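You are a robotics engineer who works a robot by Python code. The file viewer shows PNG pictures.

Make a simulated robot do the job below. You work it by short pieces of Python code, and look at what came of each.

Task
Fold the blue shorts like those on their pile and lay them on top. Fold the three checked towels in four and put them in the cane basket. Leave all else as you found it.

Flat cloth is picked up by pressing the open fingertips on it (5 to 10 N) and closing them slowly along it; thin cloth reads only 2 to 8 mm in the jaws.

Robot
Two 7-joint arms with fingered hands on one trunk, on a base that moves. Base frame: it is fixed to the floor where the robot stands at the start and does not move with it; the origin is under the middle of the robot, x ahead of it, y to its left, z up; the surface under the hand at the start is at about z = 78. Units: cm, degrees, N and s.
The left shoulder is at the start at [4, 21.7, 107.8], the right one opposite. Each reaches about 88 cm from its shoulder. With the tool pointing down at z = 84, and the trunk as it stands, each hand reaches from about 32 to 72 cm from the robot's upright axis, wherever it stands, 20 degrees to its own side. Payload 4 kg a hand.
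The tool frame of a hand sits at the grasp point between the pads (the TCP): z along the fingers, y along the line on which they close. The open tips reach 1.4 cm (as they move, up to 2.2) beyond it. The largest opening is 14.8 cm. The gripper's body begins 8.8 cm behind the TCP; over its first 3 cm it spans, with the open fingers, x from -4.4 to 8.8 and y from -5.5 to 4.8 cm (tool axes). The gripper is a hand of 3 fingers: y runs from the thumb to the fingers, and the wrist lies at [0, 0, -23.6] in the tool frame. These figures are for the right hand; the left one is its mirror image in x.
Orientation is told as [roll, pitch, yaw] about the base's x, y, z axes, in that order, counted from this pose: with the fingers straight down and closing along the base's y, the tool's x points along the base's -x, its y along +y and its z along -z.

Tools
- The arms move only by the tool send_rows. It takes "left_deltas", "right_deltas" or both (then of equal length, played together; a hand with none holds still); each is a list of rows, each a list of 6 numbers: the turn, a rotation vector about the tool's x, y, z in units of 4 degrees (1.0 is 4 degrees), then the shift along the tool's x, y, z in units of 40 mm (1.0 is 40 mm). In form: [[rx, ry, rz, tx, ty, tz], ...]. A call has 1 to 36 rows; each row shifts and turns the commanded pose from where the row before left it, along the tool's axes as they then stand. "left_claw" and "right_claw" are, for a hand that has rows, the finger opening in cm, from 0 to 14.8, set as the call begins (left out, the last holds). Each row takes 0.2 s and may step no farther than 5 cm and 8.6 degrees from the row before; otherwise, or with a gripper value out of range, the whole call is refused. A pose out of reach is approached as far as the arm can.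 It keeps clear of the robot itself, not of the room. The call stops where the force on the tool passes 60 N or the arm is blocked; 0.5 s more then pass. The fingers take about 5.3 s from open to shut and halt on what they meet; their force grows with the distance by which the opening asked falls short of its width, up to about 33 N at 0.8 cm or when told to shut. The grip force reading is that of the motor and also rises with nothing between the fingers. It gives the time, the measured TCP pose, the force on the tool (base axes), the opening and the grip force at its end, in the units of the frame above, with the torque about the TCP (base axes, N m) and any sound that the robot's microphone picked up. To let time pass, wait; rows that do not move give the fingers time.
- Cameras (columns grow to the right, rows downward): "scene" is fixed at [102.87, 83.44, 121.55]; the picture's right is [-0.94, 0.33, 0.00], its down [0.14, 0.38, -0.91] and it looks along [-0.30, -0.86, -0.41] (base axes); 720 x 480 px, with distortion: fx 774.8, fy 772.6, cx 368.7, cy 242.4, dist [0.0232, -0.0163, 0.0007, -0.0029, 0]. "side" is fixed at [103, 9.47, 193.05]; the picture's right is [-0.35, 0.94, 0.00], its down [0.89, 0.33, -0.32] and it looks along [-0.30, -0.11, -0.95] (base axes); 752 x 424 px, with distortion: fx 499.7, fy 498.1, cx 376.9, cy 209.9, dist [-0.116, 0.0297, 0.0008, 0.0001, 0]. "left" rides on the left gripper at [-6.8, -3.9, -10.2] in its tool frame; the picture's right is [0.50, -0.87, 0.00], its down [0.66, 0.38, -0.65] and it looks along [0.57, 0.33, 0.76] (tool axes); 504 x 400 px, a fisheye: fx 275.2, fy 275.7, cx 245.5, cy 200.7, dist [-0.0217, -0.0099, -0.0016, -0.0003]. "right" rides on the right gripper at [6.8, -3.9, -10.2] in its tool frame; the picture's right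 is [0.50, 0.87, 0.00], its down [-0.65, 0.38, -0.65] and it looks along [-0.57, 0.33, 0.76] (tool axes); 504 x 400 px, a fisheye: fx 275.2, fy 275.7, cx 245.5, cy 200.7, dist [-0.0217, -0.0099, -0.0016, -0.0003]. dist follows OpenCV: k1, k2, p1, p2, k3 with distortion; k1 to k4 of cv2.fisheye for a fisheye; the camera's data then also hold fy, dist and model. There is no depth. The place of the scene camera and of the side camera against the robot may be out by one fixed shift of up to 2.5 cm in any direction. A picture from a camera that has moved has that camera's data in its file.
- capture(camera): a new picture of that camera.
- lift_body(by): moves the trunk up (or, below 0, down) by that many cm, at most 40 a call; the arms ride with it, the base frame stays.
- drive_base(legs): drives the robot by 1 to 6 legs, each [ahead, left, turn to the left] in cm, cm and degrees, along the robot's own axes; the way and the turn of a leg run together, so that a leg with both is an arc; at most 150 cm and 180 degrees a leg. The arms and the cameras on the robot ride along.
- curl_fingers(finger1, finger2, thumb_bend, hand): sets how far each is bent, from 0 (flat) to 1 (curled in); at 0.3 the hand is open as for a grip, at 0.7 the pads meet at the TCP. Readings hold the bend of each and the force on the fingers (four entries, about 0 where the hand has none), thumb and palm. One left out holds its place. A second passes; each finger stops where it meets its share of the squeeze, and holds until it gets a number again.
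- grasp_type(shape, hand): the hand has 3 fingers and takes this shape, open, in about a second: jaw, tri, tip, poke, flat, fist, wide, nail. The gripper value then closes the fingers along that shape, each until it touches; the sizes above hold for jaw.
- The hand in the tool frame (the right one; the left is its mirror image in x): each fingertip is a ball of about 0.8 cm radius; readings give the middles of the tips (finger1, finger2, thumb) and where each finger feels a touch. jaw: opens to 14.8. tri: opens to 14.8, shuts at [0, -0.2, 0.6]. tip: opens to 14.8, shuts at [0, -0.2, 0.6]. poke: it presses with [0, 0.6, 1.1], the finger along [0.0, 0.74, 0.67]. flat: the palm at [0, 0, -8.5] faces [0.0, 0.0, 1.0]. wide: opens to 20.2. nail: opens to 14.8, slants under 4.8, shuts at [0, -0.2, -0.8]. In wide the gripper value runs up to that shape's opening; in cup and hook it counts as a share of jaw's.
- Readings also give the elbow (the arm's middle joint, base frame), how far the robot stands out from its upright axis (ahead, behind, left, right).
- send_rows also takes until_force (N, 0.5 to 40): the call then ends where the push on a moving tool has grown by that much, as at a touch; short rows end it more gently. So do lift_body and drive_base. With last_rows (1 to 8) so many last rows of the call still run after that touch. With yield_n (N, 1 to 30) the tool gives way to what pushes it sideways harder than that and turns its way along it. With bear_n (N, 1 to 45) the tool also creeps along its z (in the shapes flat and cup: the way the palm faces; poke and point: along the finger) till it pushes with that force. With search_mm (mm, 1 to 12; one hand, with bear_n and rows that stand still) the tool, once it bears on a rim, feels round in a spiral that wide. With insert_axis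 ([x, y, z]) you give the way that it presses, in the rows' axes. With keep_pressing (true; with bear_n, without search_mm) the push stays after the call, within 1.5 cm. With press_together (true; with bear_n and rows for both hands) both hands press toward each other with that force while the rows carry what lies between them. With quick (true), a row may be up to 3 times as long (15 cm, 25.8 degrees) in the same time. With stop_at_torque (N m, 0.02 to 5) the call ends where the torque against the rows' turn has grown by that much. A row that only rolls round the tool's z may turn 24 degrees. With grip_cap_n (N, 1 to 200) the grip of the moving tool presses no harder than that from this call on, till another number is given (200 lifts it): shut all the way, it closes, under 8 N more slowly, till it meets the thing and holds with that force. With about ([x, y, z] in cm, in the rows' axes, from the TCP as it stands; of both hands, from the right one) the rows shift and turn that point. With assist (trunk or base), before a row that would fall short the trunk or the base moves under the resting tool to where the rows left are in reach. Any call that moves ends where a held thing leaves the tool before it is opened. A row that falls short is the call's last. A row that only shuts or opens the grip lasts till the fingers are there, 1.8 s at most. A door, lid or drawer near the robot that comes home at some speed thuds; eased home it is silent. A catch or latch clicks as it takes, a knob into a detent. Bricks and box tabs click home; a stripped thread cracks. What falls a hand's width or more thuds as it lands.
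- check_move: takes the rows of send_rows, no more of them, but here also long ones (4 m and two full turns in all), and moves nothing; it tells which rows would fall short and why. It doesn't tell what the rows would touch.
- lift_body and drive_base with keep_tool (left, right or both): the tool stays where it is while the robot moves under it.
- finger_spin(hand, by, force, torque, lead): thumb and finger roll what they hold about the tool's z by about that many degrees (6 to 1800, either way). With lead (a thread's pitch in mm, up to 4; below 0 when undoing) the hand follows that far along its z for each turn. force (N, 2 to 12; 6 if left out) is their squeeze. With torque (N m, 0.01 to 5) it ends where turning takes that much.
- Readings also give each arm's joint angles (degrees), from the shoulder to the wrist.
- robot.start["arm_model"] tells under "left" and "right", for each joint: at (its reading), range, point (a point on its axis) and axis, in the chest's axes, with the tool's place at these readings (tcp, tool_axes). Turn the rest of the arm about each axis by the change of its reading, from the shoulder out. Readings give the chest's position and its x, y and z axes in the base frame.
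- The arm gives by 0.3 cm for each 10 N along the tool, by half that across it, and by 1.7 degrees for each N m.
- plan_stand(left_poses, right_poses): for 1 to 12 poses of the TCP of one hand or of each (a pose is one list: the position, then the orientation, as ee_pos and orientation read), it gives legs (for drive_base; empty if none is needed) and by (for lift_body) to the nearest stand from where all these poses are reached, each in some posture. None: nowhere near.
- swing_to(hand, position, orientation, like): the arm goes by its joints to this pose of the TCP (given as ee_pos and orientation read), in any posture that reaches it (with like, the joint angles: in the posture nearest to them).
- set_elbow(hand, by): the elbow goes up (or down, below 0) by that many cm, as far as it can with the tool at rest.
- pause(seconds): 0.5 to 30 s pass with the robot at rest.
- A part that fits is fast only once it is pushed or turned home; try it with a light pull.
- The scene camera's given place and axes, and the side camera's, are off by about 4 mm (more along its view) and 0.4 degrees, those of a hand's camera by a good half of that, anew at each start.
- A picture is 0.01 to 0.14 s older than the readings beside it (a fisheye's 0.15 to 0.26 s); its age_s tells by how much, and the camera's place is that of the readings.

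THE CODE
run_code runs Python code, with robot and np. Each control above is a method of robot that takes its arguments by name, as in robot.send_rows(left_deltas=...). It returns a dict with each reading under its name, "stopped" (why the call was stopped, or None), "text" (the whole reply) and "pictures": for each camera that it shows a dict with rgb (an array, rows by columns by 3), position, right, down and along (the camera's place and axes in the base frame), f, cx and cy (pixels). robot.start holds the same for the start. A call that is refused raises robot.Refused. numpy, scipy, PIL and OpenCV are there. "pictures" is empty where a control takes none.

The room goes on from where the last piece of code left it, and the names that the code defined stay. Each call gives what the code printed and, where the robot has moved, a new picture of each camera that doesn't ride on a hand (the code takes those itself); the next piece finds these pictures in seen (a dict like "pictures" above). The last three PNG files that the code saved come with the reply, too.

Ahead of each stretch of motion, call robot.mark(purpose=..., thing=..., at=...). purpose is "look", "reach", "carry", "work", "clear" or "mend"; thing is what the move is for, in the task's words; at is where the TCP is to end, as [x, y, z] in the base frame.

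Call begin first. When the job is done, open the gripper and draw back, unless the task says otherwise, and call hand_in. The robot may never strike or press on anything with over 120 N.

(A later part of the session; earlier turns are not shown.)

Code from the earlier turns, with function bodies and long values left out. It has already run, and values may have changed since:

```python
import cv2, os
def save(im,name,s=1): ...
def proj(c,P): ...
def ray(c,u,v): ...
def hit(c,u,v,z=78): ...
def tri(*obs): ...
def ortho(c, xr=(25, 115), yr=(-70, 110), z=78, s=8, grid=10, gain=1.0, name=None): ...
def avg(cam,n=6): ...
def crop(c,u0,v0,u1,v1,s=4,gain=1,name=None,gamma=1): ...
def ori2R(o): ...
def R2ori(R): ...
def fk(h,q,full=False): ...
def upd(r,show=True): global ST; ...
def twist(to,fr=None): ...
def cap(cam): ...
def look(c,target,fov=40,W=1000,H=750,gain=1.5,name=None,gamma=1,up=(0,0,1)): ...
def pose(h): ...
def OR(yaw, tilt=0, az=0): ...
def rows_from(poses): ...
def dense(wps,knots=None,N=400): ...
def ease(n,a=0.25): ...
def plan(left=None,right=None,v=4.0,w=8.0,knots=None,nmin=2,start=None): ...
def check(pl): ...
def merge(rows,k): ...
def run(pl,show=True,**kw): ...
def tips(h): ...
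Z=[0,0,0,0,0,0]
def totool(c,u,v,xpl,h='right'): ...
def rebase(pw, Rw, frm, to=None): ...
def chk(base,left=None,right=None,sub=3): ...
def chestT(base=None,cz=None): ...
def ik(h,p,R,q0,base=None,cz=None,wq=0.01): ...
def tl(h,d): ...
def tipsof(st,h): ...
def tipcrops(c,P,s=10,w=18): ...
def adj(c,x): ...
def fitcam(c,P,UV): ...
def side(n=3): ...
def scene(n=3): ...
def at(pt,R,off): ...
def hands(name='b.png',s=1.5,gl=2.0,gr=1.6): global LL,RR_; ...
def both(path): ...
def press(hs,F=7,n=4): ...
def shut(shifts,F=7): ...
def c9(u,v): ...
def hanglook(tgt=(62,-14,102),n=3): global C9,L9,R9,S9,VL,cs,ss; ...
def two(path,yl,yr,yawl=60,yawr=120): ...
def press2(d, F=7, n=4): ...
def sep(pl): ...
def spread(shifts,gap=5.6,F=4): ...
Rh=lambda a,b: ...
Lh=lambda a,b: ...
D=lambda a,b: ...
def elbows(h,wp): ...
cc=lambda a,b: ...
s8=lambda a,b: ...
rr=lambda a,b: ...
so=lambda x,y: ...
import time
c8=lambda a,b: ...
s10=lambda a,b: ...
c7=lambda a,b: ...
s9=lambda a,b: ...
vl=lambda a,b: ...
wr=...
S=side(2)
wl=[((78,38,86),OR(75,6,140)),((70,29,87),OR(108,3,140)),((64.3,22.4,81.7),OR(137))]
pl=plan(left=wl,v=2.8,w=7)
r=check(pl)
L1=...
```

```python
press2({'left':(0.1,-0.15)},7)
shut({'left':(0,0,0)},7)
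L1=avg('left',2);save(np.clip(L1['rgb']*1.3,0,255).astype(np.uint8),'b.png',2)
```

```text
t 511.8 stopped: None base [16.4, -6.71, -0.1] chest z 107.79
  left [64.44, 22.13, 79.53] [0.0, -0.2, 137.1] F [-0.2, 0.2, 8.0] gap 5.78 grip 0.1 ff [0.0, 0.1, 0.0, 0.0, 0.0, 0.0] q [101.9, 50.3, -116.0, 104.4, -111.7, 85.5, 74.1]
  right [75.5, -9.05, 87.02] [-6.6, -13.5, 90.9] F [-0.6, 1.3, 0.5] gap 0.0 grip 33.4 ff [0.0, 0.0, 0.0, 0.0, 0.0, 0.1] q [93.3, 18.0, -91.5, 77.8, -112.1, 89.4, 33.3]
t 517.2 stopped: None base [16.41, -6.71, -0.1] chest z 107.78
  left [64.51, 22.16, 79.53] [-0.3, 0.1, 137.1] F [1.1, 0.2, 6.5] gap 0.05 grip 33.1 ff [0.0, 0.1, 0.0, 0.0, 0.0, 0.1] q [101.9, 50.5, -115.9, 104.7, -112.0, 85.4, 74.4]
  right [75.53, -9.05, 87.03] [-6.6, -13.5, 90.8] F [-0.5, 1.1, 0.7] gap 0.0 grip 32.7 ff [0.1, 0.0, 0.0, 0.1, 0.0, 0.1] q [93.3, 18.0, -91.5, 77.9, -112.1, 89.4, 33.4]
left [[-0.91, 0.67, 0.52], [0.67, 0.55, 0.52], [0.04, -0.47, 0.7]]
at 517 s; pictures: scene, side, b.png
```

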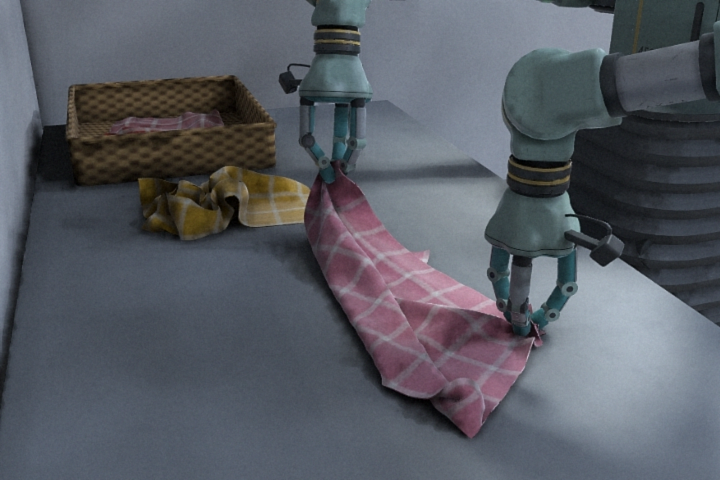

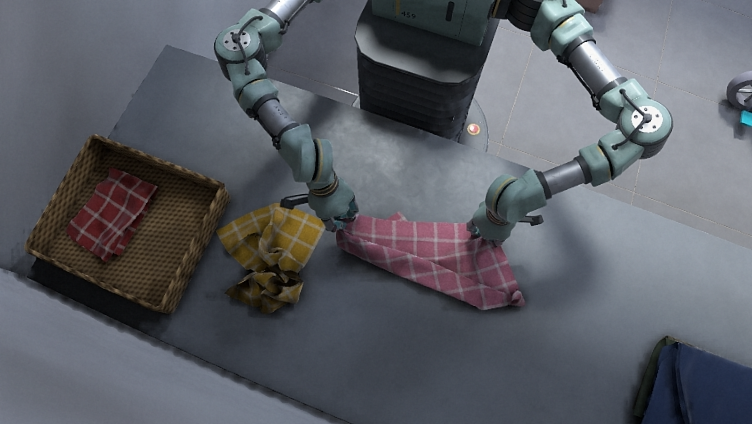

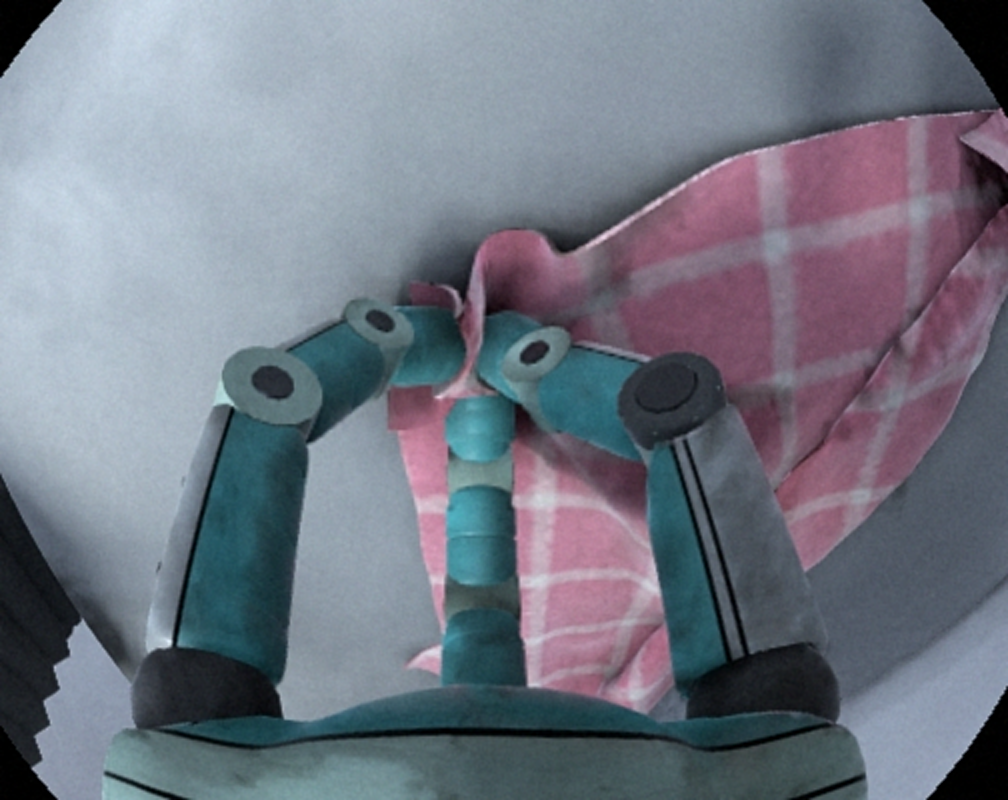

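```python
wr=[((72,-9.3,93),OR(90,14,250)),((64,-10,104),OR(90,10,260)),((58,-10,111),OR(90,8,270))]
wl=[((64,22.6,88),OR(130)),((61,23.6,101),OR(114)),((58,24,109),OR(105))]
pl=plan(left=wl,right=wr,v=2.4,w=5)
r=check(pl);print(sep(pl).round(1))
if 'every row' in r['text'] and sep(pl).max()<34.6:
    robot.mark(purpose='work',thing='pink checked towel',at=[58,24,109])
    run(pl)
    C=scene(1);S=side(1);hands()
    crop(C,400,0,720,330,3,1.6,'c.png')
```

```text
16 rows: every row is in reach
left fingertips at the last pose, as now bent (base frame): [[57.1, 24.7, 108.2], [57.6, 23.1, 108.2], [58.4, 24.1, 108.1]]
right fingertips at the last pose, as now bent (base frame): [[57.8, -10.8, 110.2], [57.6, -10.1, 110.8], [58.6, -9.9, 110.4]]
[33.9 33.7 33.6 33.4 33.4 33.4 33.4 33.6 33.7 33.9 33.9 33.9 34.  34.  34.  34.1]
t 520.9 stopped: None base [16.41, -6.71, -0.1] chest z 107.85
  left [58.0, 24.0, 108.66] [0.2, 0.2, 105.0] F [0.6, 0.2, -1.4] gap 0.04 grip 32.3 ff [0.0, 0.0, 0.0, 0.0, 0.1, 0.1] q [141.9, 51.5, -117.5, 101.9, -99.6, 122.4, 17.9]
  right [58.01, -9.96, 111.05] [0.1, -8.0, 89.8] F [-0.5, 0.2, 0.0] gap 0.0 grip 33.7 ff [0.1, 0.0, 0.1, 0.1, 0.0, 0.1] q [121.6, 21.0, -84.1, 94.8, -96.5, 117.5, 40.1]
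at 521 s; pictures: scene, side, b.png, c.png
```

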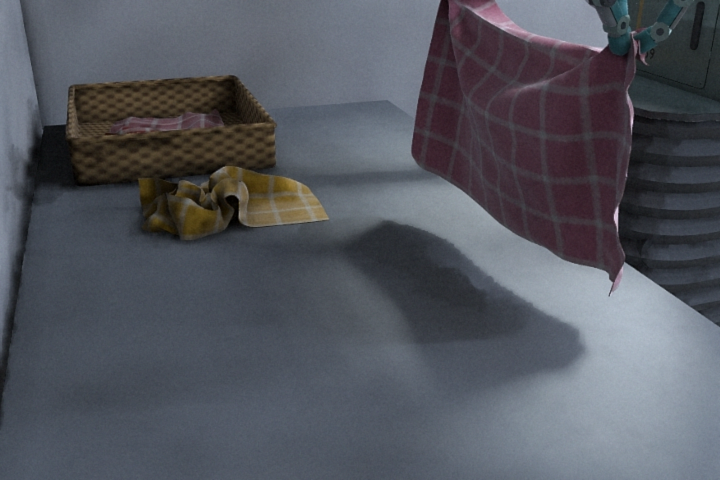

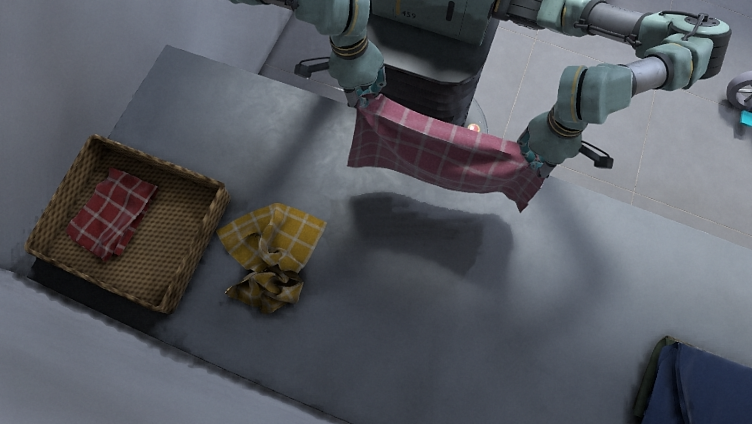

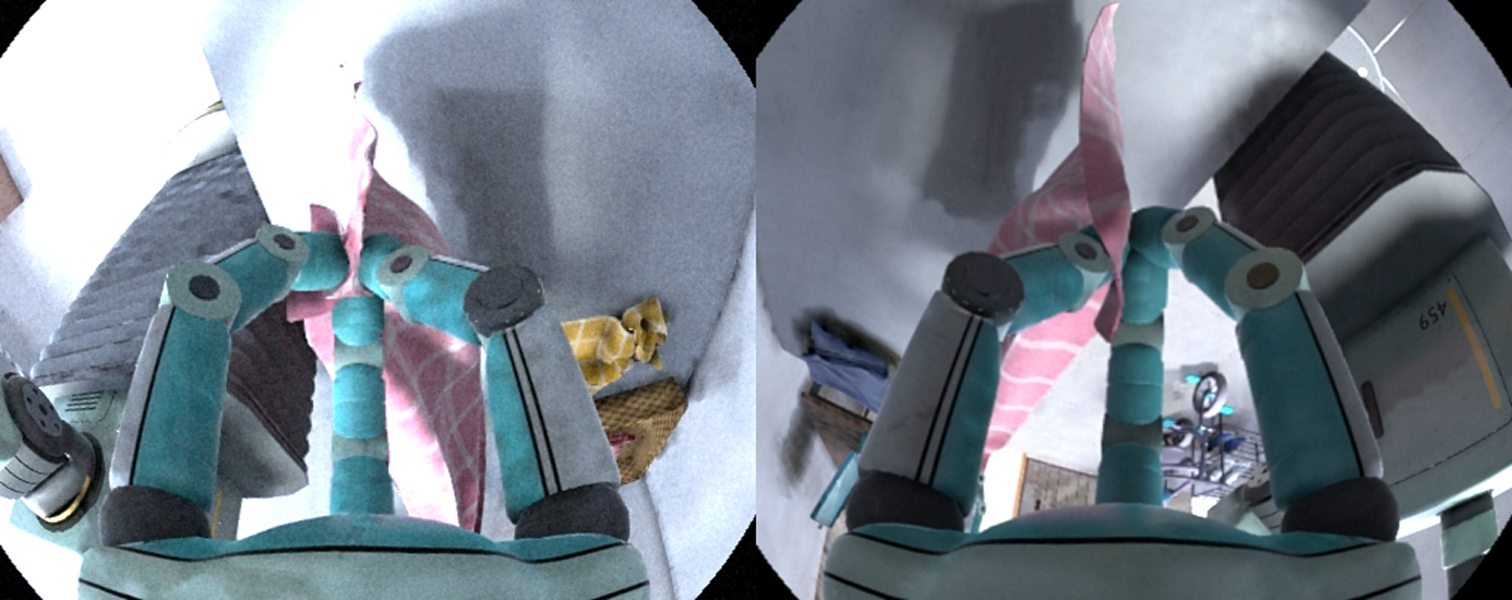

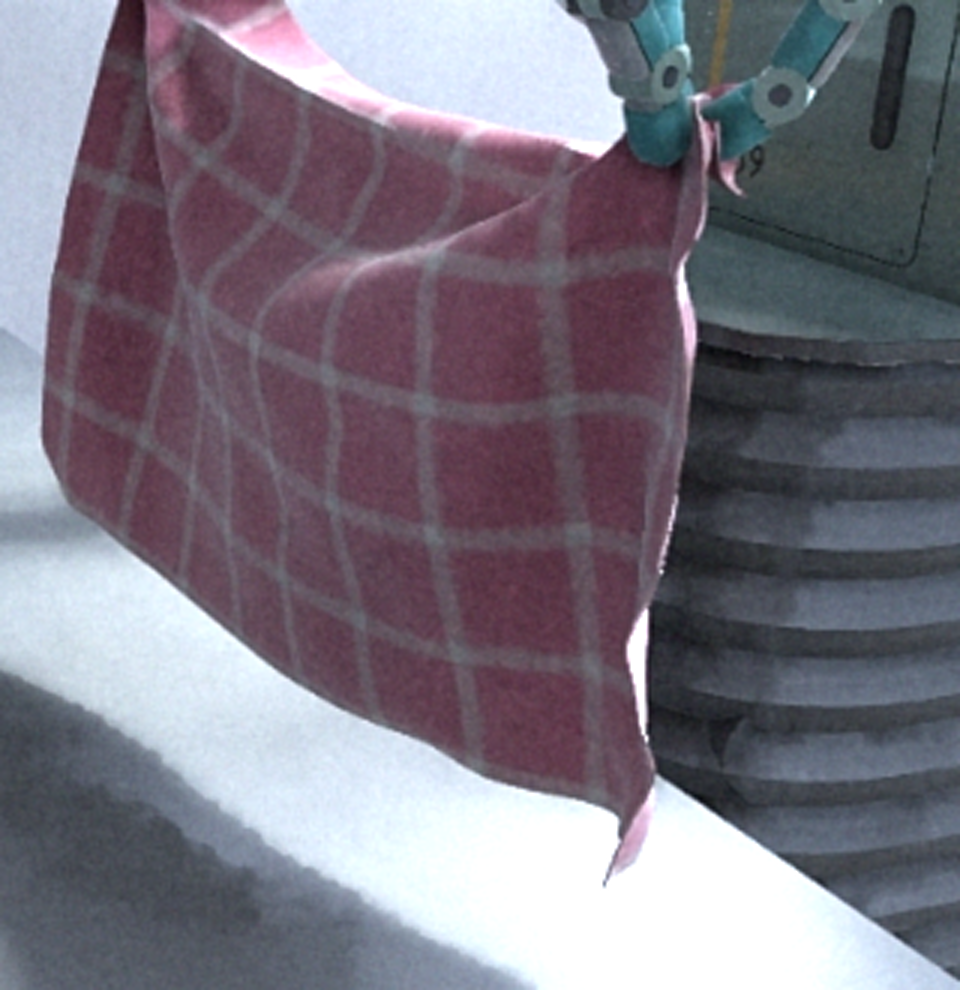

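```python
time.sleep(2.2)
C=scene(2);S=side(2)
crop(C,400,0,720,330,3,1.7,'c.png');crop(S,330,70,580,230,5,1.7,'a.png');hands(gl=1.3,gr=1.5)
```

```text
at 525 s; pictures: c.png, a.png, b.png
```

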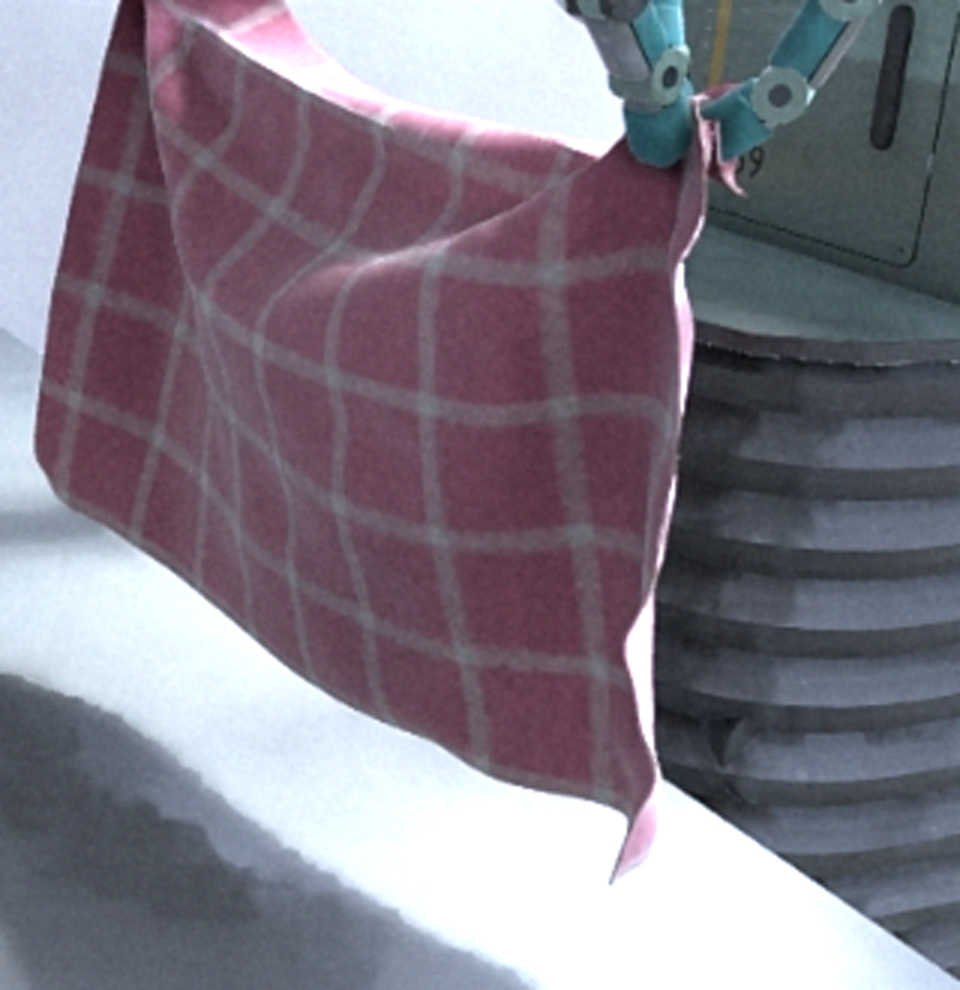

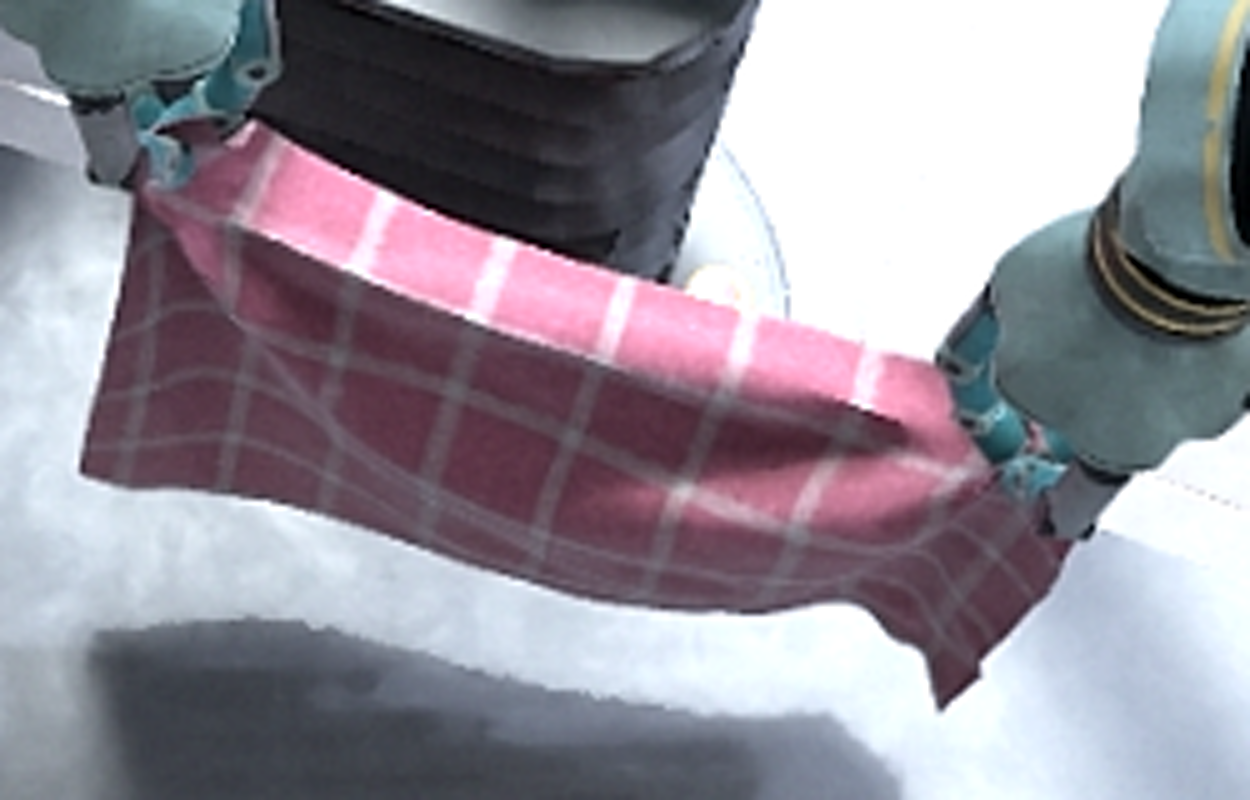

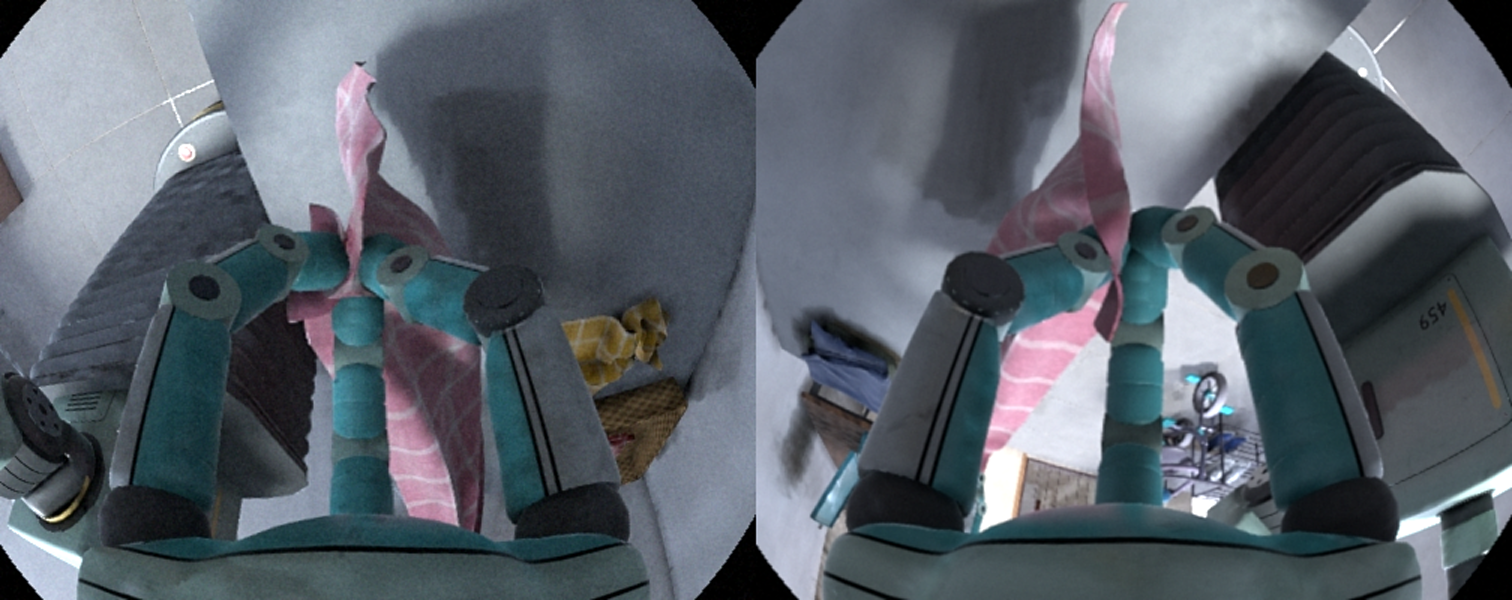

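```python
c3=lambda a,b:(C,400+(a+.5)/3-.5,(b+.5)/3-.5)
s5=lambda a,b:(S,330+(a+.5)/5-.5,70+(b+.5)/5-.5)
for n,a,b in[('D',(610,883),(941,712)),('P2',(36,455),(80,472)),('bottom s1 R',(62,495),(127,487)),('bottom s2',(135,535),(225,492)),('b3',(198,585),(322,518)),('b4',(250,630),(425,550)),('b5',(310,678),(537,585)),('b6',(382,720),(650,605)),('b7',(480,768),(765,612)),('b8',(603,800),(858,603)),('top b3',(305,92),(365,268)),('top b4',(382,125),(482,318))]:
    print(n,tri(c3(*a),s5(*b)))
```

```text
D (array([58.94, 27.42, 84.21]), [0.17780278951305106, 0.17780278951303286])
P2 (array([ 62.66, -13.47,  87.13]), [0.029471849854396808, 0.029471849854397526])
bottom s1 R (array([ 62.1 , -11.45,  85.74]), [0.07068797117652346, 0.07068797117652975])
bottom s2 (array([60.37, -7.19, 84.96]), [0.004584426303739987, 0.004584426303734544])
b3 (array([59.54, -2.56, 84.04]), [0.10496386566307844, 0.10496386566308431])
b4 (array([59.42,  2.46, 83.82]), [0.02658347794752138, 0.026583477947523793])
b5 (array([59.39,  7.91, 83.83]), [0.1643494570058801, 0.16434945700586553])
b6 (array([58.87, 13.08, 84.16]), [0.4118550235247195, 0.4118550235247048])
b7 (array([57.53, 18.14, 84.23]), [0.6074760294353309, 0.6074760294353274])
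b8 (array([55.36, 22.19, 84.35]), [0.3709059382705151, 0.37090593827050067])
top b3 (array([ 56.74,  -2.12, 104.93]), [0.6344162977155929, 0.6344162977156204])
top b4 (array([ 56.52,   3.03, 104.29]), [0.988083086385399, 0.9880830863853939])
at 525 s; pictures: none, as the robot has not moved
```

```python
wr=[((56,-7.5,109.3),OR(60,8,270))]
wl=[((56,27.4,107.0),OR(128))]
pl=plan(left=wl,right=wr,v=1.0,w=4)
r=check(pl);print(sep(pl).round(1))
if 'every row' in r['text']:
    robot.mark(purpose='work',thing='pink checked towel',at=[56,27.4,107])
    run(pl)
    time.sleep(2.2)
    C=scene(2);S=side(2)
    crop(C,400,0,720,330,3,1.7,'c.png');crop(S,340,70,590,230,5,1.7,'a.png');hands(gl=1.3,gr=1.5)
```

```text
10 rows: every row is in reach
left fingertips at the last pose, as now bent (base frame): [[54.9, 27.5, 106.6], [55.9, 26.4, 106.6], [56.3, 27.6, 106.5]]
right fingertips at the last pose, as now bent (base frame): [[55.3, -8.1, 108.5], [55.5, -7.4, 109.1], [56.5, -7.7, 108.7]]
[34.1 34.2 34.3 34.4 34.5 34.6 34.7 34.9 34.9 35. ]
t 527.1 stopped: None base [16.41, -6.71, -0.1] chest z 107.74
  left [56.0, 27.44, 107.08] [-0.2, -0.3, 128.1] F [1.2, -0.5, -0.8] gap 0.04 grip 33.2 ff [0.2, 0.1, 0.0, 0.0, 0.0, 0.0] q [143.6, 57.8, -118.8, 106.1, -104.0, 125.3, 37.9]
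  right [55.99, -7.49, 109.41] [4.1, -7.1, 59.9] F [0.0, 0.6, 0.4] gap 0.0 grip 33.4 ff [0.0, 0.1, 0.1, 0.1, 0.1, 0.0] q [118.2, 18.4, -79.7, 99.1, -98.6, 116.8, 77.5]
at 531 s; pictures: scene, side, c.png, a.png, b.png
```

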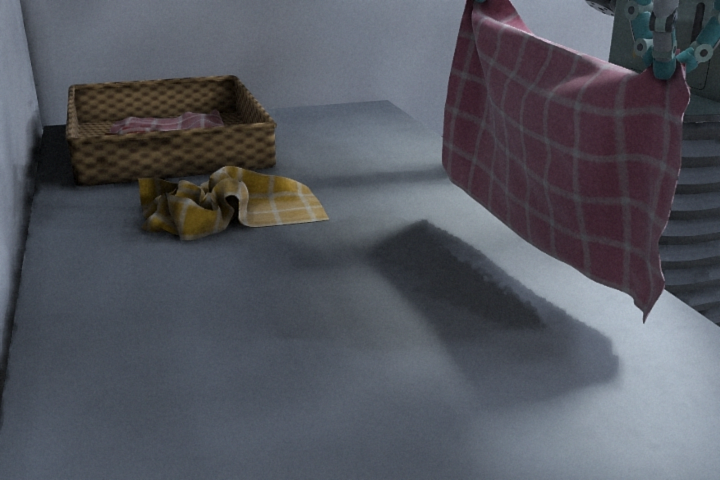

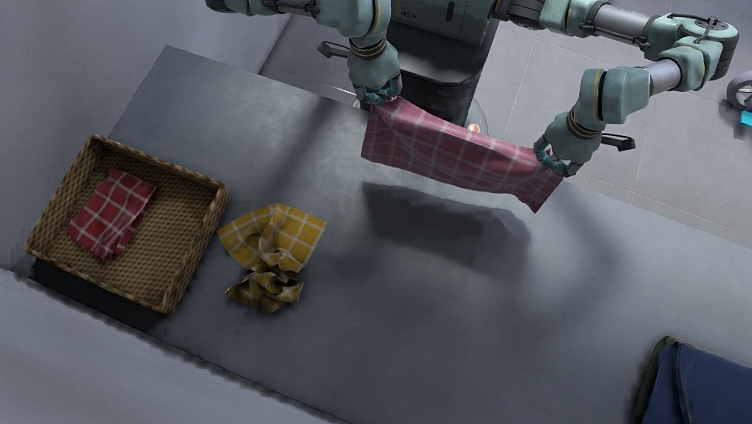

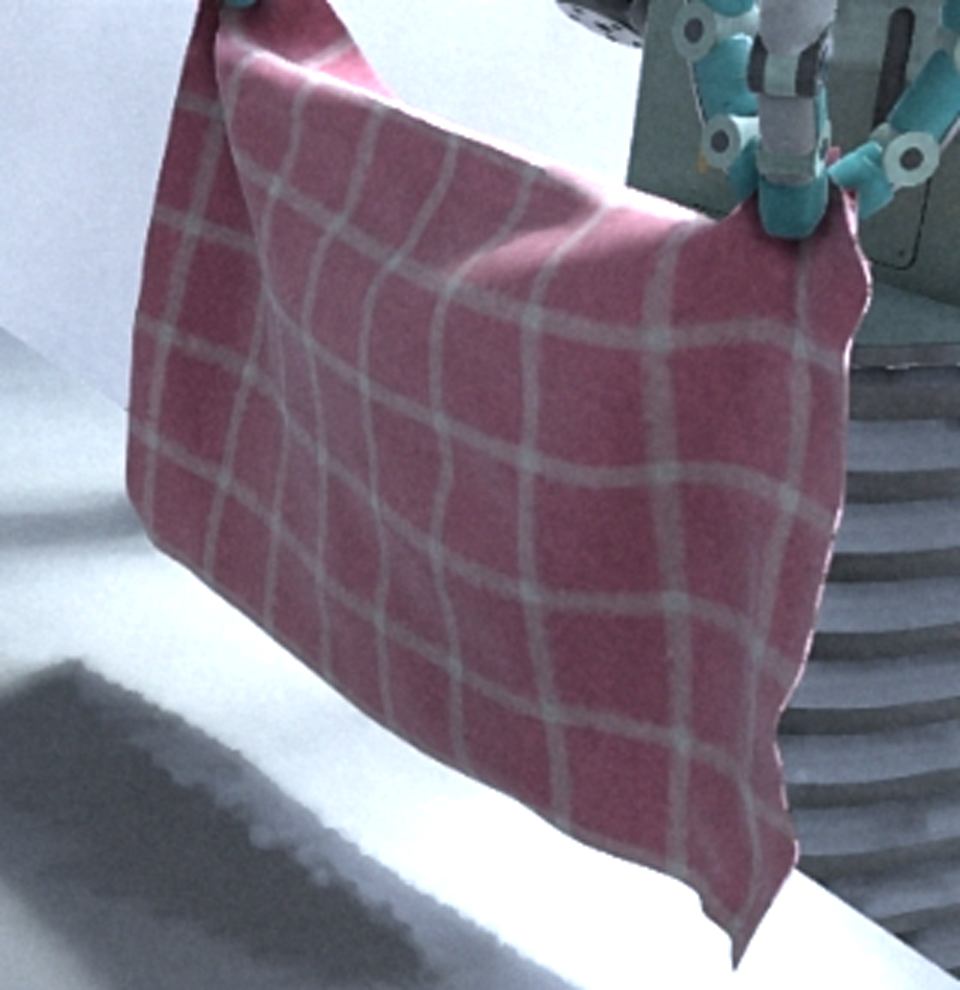

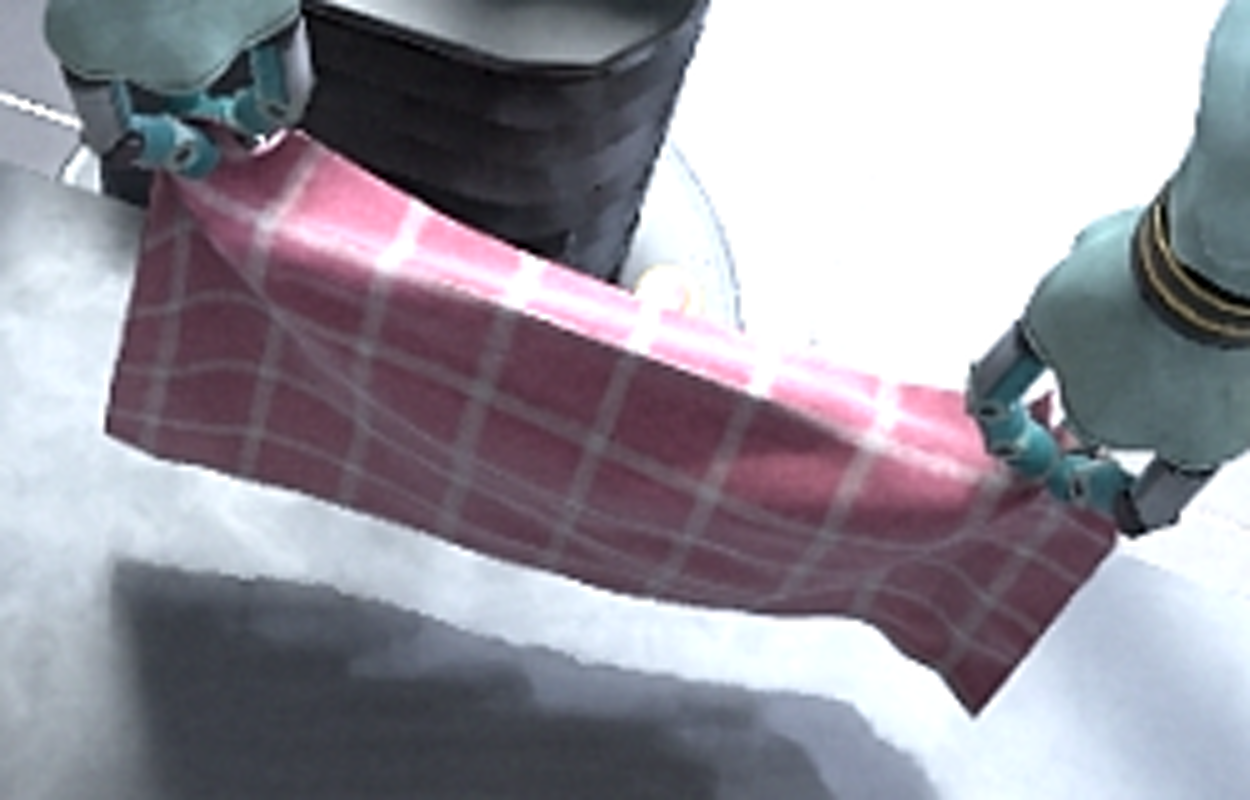

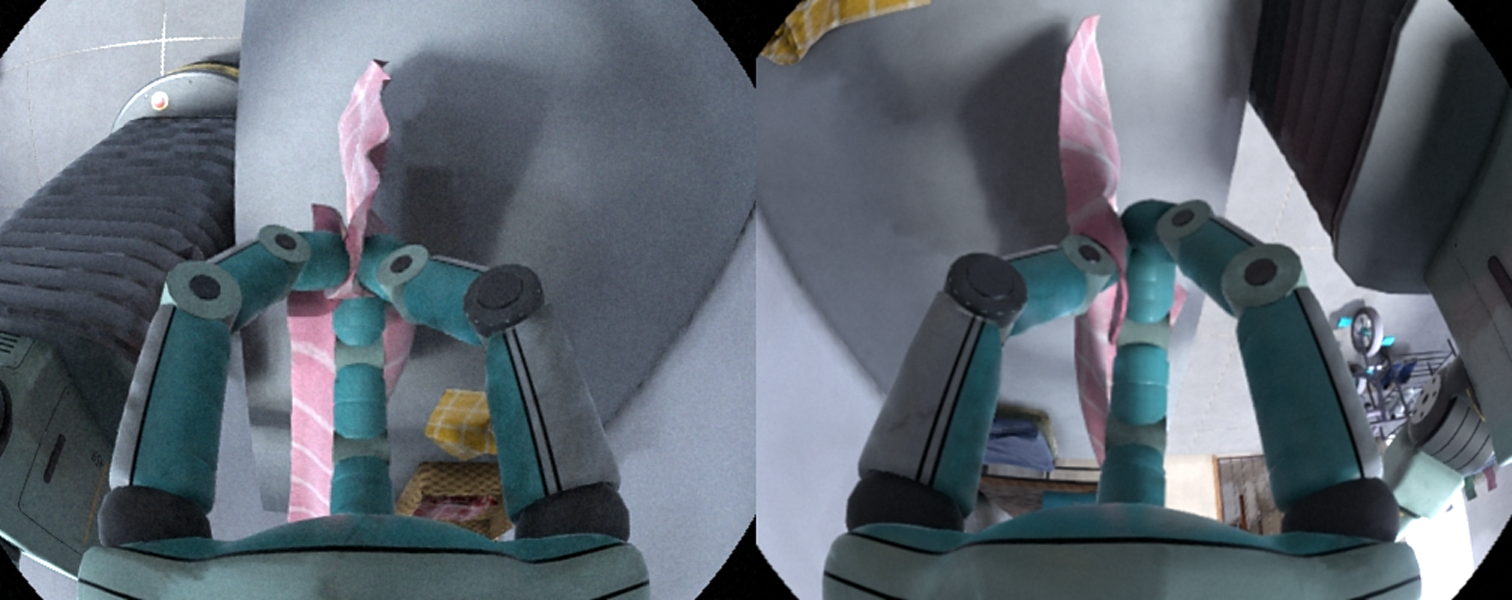

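```python
path=[(57,103.6),(60.5,101.8),(66.3,99.3),(72,94.5),(76,89.8)]
wl=[((x,27.5,z),OR(y)) for (x,z),y in zip(path,[128,128,126,122,118])]
wr=[((x,-7.4,z+2.0),OR(y,8,270)) for (x,z),y in zip(path,[60,60,62,65,68])]
pl=plan(left=wl,right=wr,v=1.8,w=4)
r=check(pl);print(sep(pl).round(1))
if 'every row' in r['text']:
    robot.mark(purpose='work',thing='pink checked towel',at=[76,27.5,89.8])
    run(pl)
    C=scene(2);S=side(3)
    ortho(S,(48,90),(-20,42),z=78.2,s=16,grid=5,gain=1.5,name='a.png');hands(gl=1.4,gr=1.5)
    crop(C,300,120,680,420,3,1.6,'c.png')
```

```text
21 rows: every row is in reach
left fingertips at the last pose, as now bent (base frame): [[74.9, 27.7, 89.3], [75.8, 26.5, 89.3], [76.4, 27.6, 89.2]]
right fingertips at the last pose, as now bent (base frame): [[75.5, -8.3, 90.8], [75.3, -7.7, 91.6], [76.3, -7.5, 91.2]]
[35. 35. 35. 35. 35. 35. 35. 35. 35. 35. 35. 35. 35. 35. 35. 35. 35. 35. 35. 35. 35.]
t 537.9 stopped: None base [16.41, -6.71, -0.1] chest z 107.76
  left [76.04, 27.42, 89.78] [0.0, 0.2, 117.8] F [0.3, 0.1, -0.4] gap 0.04 grip 33.2 ff [0.0, 0.0, 0.1, 0.1, 0.1, 0.1] q [109.3, 39.5, -117.2, 67.8, -100.9, 98.6, 21.0]
  right [76.02, -7.49, 91.77] [2.9, -7.1, 67.9] F [-0.7, 0.6, 0.8] gap 0.0 grip 33.2 ff [0.0, 0.0, 0.0, 0.0, 0.1, 0.0] q [100.5, 8.4, -95.5, 61.5, -106.5, 102.7, 42.6]
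at 538 s; pictures: scene, side, a.png, b.png, c.png
```

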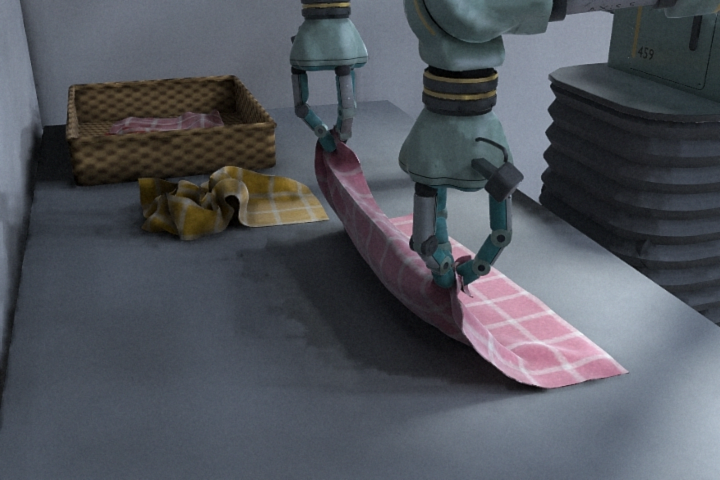

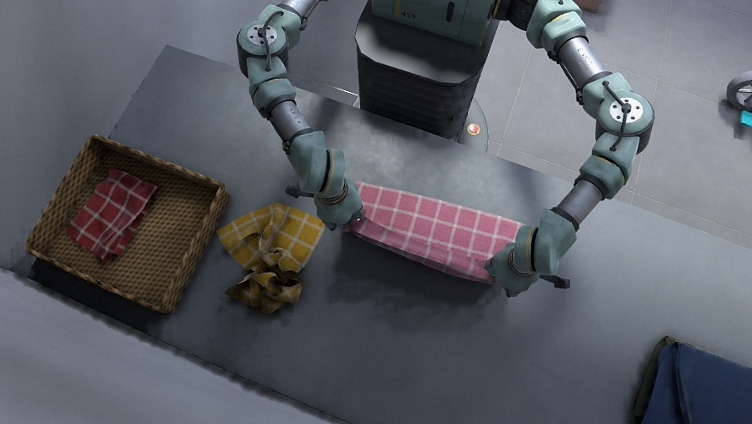

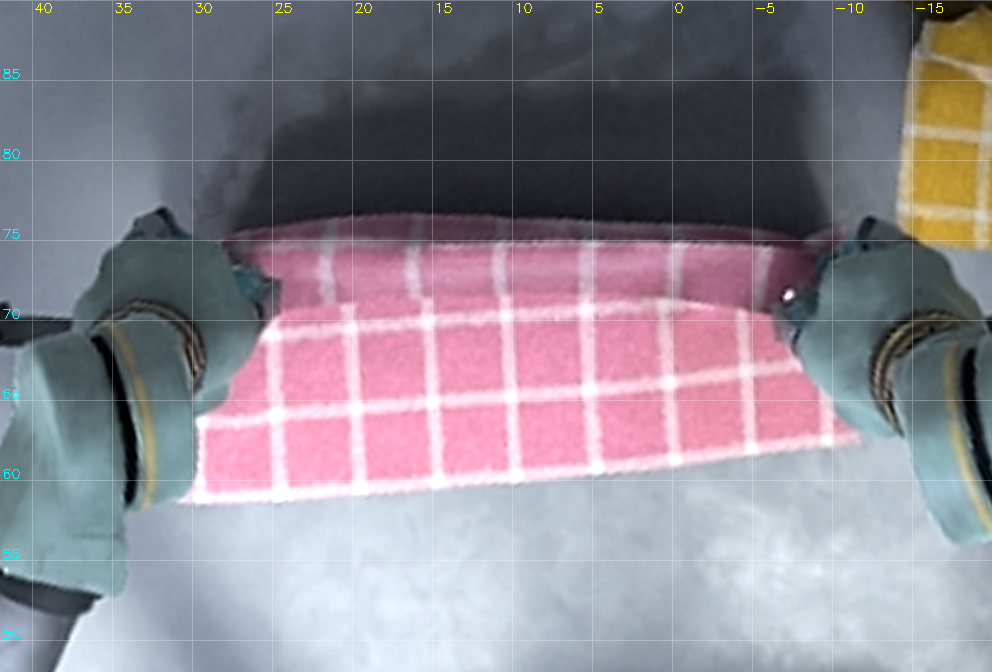

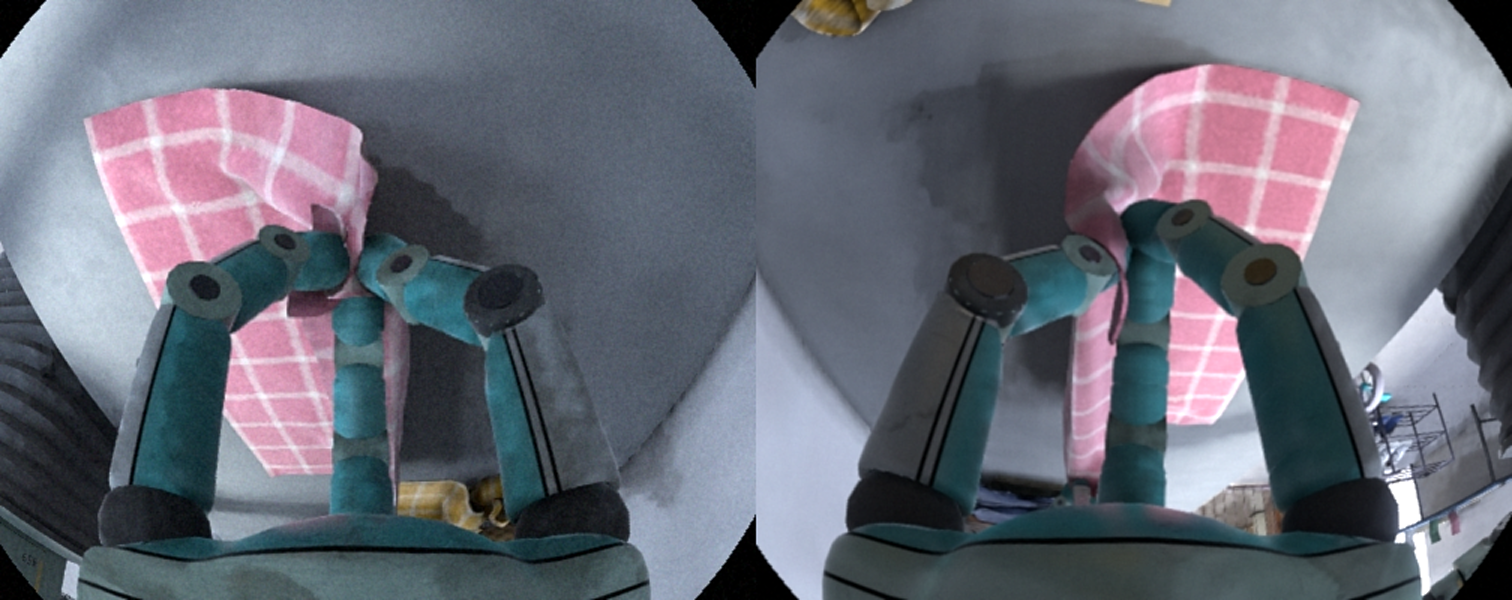

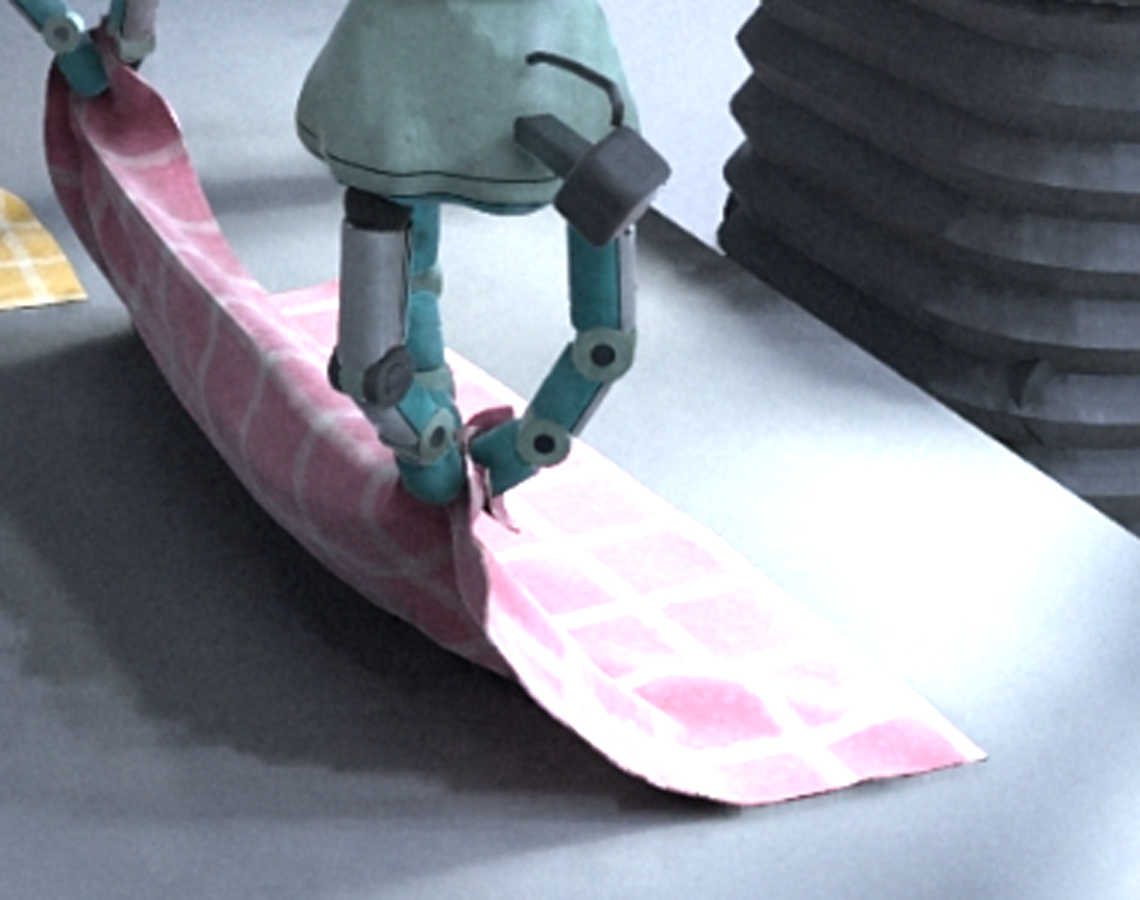

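```python
hl=lambda a,b:(LL,(a+.5)/1.5-.5,(b+.5)/1.5-.5)
hr=lambda a,b:(RR_,(a-756+.5)/1.5-.5,(b+.5)/1.5-.5)
print('D',hit(*hl(85,119),78.25),hit(C,300+986/3,120+758/3,78.25))
print('stripes on left side',hit(*hl(149,100),78.25),hit(*hl(218,90),78.25))
print('P2',hit(*hr(1360,100),78.25))
print('stripes on right side',hit(*hr(1282,77),78.25),hit(*hr(1203,66),78.25))
```

```text
D [58.71 32.14 78.25] [59.05 32.65 78.25]
stripes on left side [63.77 32.13 78.25] [68.13 31.83 78.25]
P2 [ 62.4  -11.9   78.25]
stripes on right side [ 67.88 -11.62  78.25] [ 72.49 -11.08  78.25]
at 538 s; pictures: none, as the robot has not moved
```

```python
wl=[((70.6,27.1,86.2),OR(115)),((66.8,26.8,82.9),OR(112)),((65.4,26.6,81.3),OR(110))]
wr=[((70.9,-8.0,87.8),OR(72,17,250)),((67.1,-8.5,83.9),OR(77,28,240)),((65.6,-8.7,81.7),OR(80,35,235))]
pl=plan(left=wl,right=wr,v=1.5,w=4)
r=check(pl);print(sep(pl).round(1))
if 'every row' in r['text']:
    robot.mark(purpose='work',thing='pink checked towel',at=[65.4,26.6,81.3])
    run(pl)
    C=scene(2);S=side(3)
    ortho(S,(48,90),(-20,42),z=78.2,s=16,grid=5,gain=1.5,name='a.png');hands(gl=1.3,gr=1.3)
    crop(C,300,140,680,440,3,1.3,'c.png')
```

```text
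15 rows: every row is in reach
left fingertips at the last pose, as now bent (base frame): [[64.4, 27.0, 80.8], [65.0, 25.7, 80.8], [65.8, 26.7, 80.7]]
right fingertips at the last pose, as now bent (base frame): [[65.7, -9.2, 80.4], [65.0, -8.9, 81.2], [66.1, -8.5, 81.3]]
[35.  35.  35.1 35.1 35.2 35.2 35.3 35.3 35.4 35.4 35.4 35.4 35.4 35.3 35.3]
t 542.0 stopped: None base [16.41, -6.71, -0.1] chest z 107.8
  left [65.39, 26.55, 81.29] [0.1, 0.0, 110.2] F [1.6, 0.6, -0.3] gap 0.04 grip 33.0 ff [0.0, 0.0, 0.0, 0.1, 0.0, 0.0] q [106.1, 53.7, -119.0, 100.1, -108.4, 86.4, 38.0]
  right [65.56, -8.72, 81.69] [-16.4, -31.5, 84.4] F [-0.1, 1.5, 1.5] gap 0.0 grip 32.9 ff [0.0, 0.0, 0.1, 0.0, 0.1, 0.0] q [78.8, 34.9, -88.6, 118.6, -138.7, 70.0, 79.7]
at 543 s; pictures: scene, side, a.png, b.png, c.png
```

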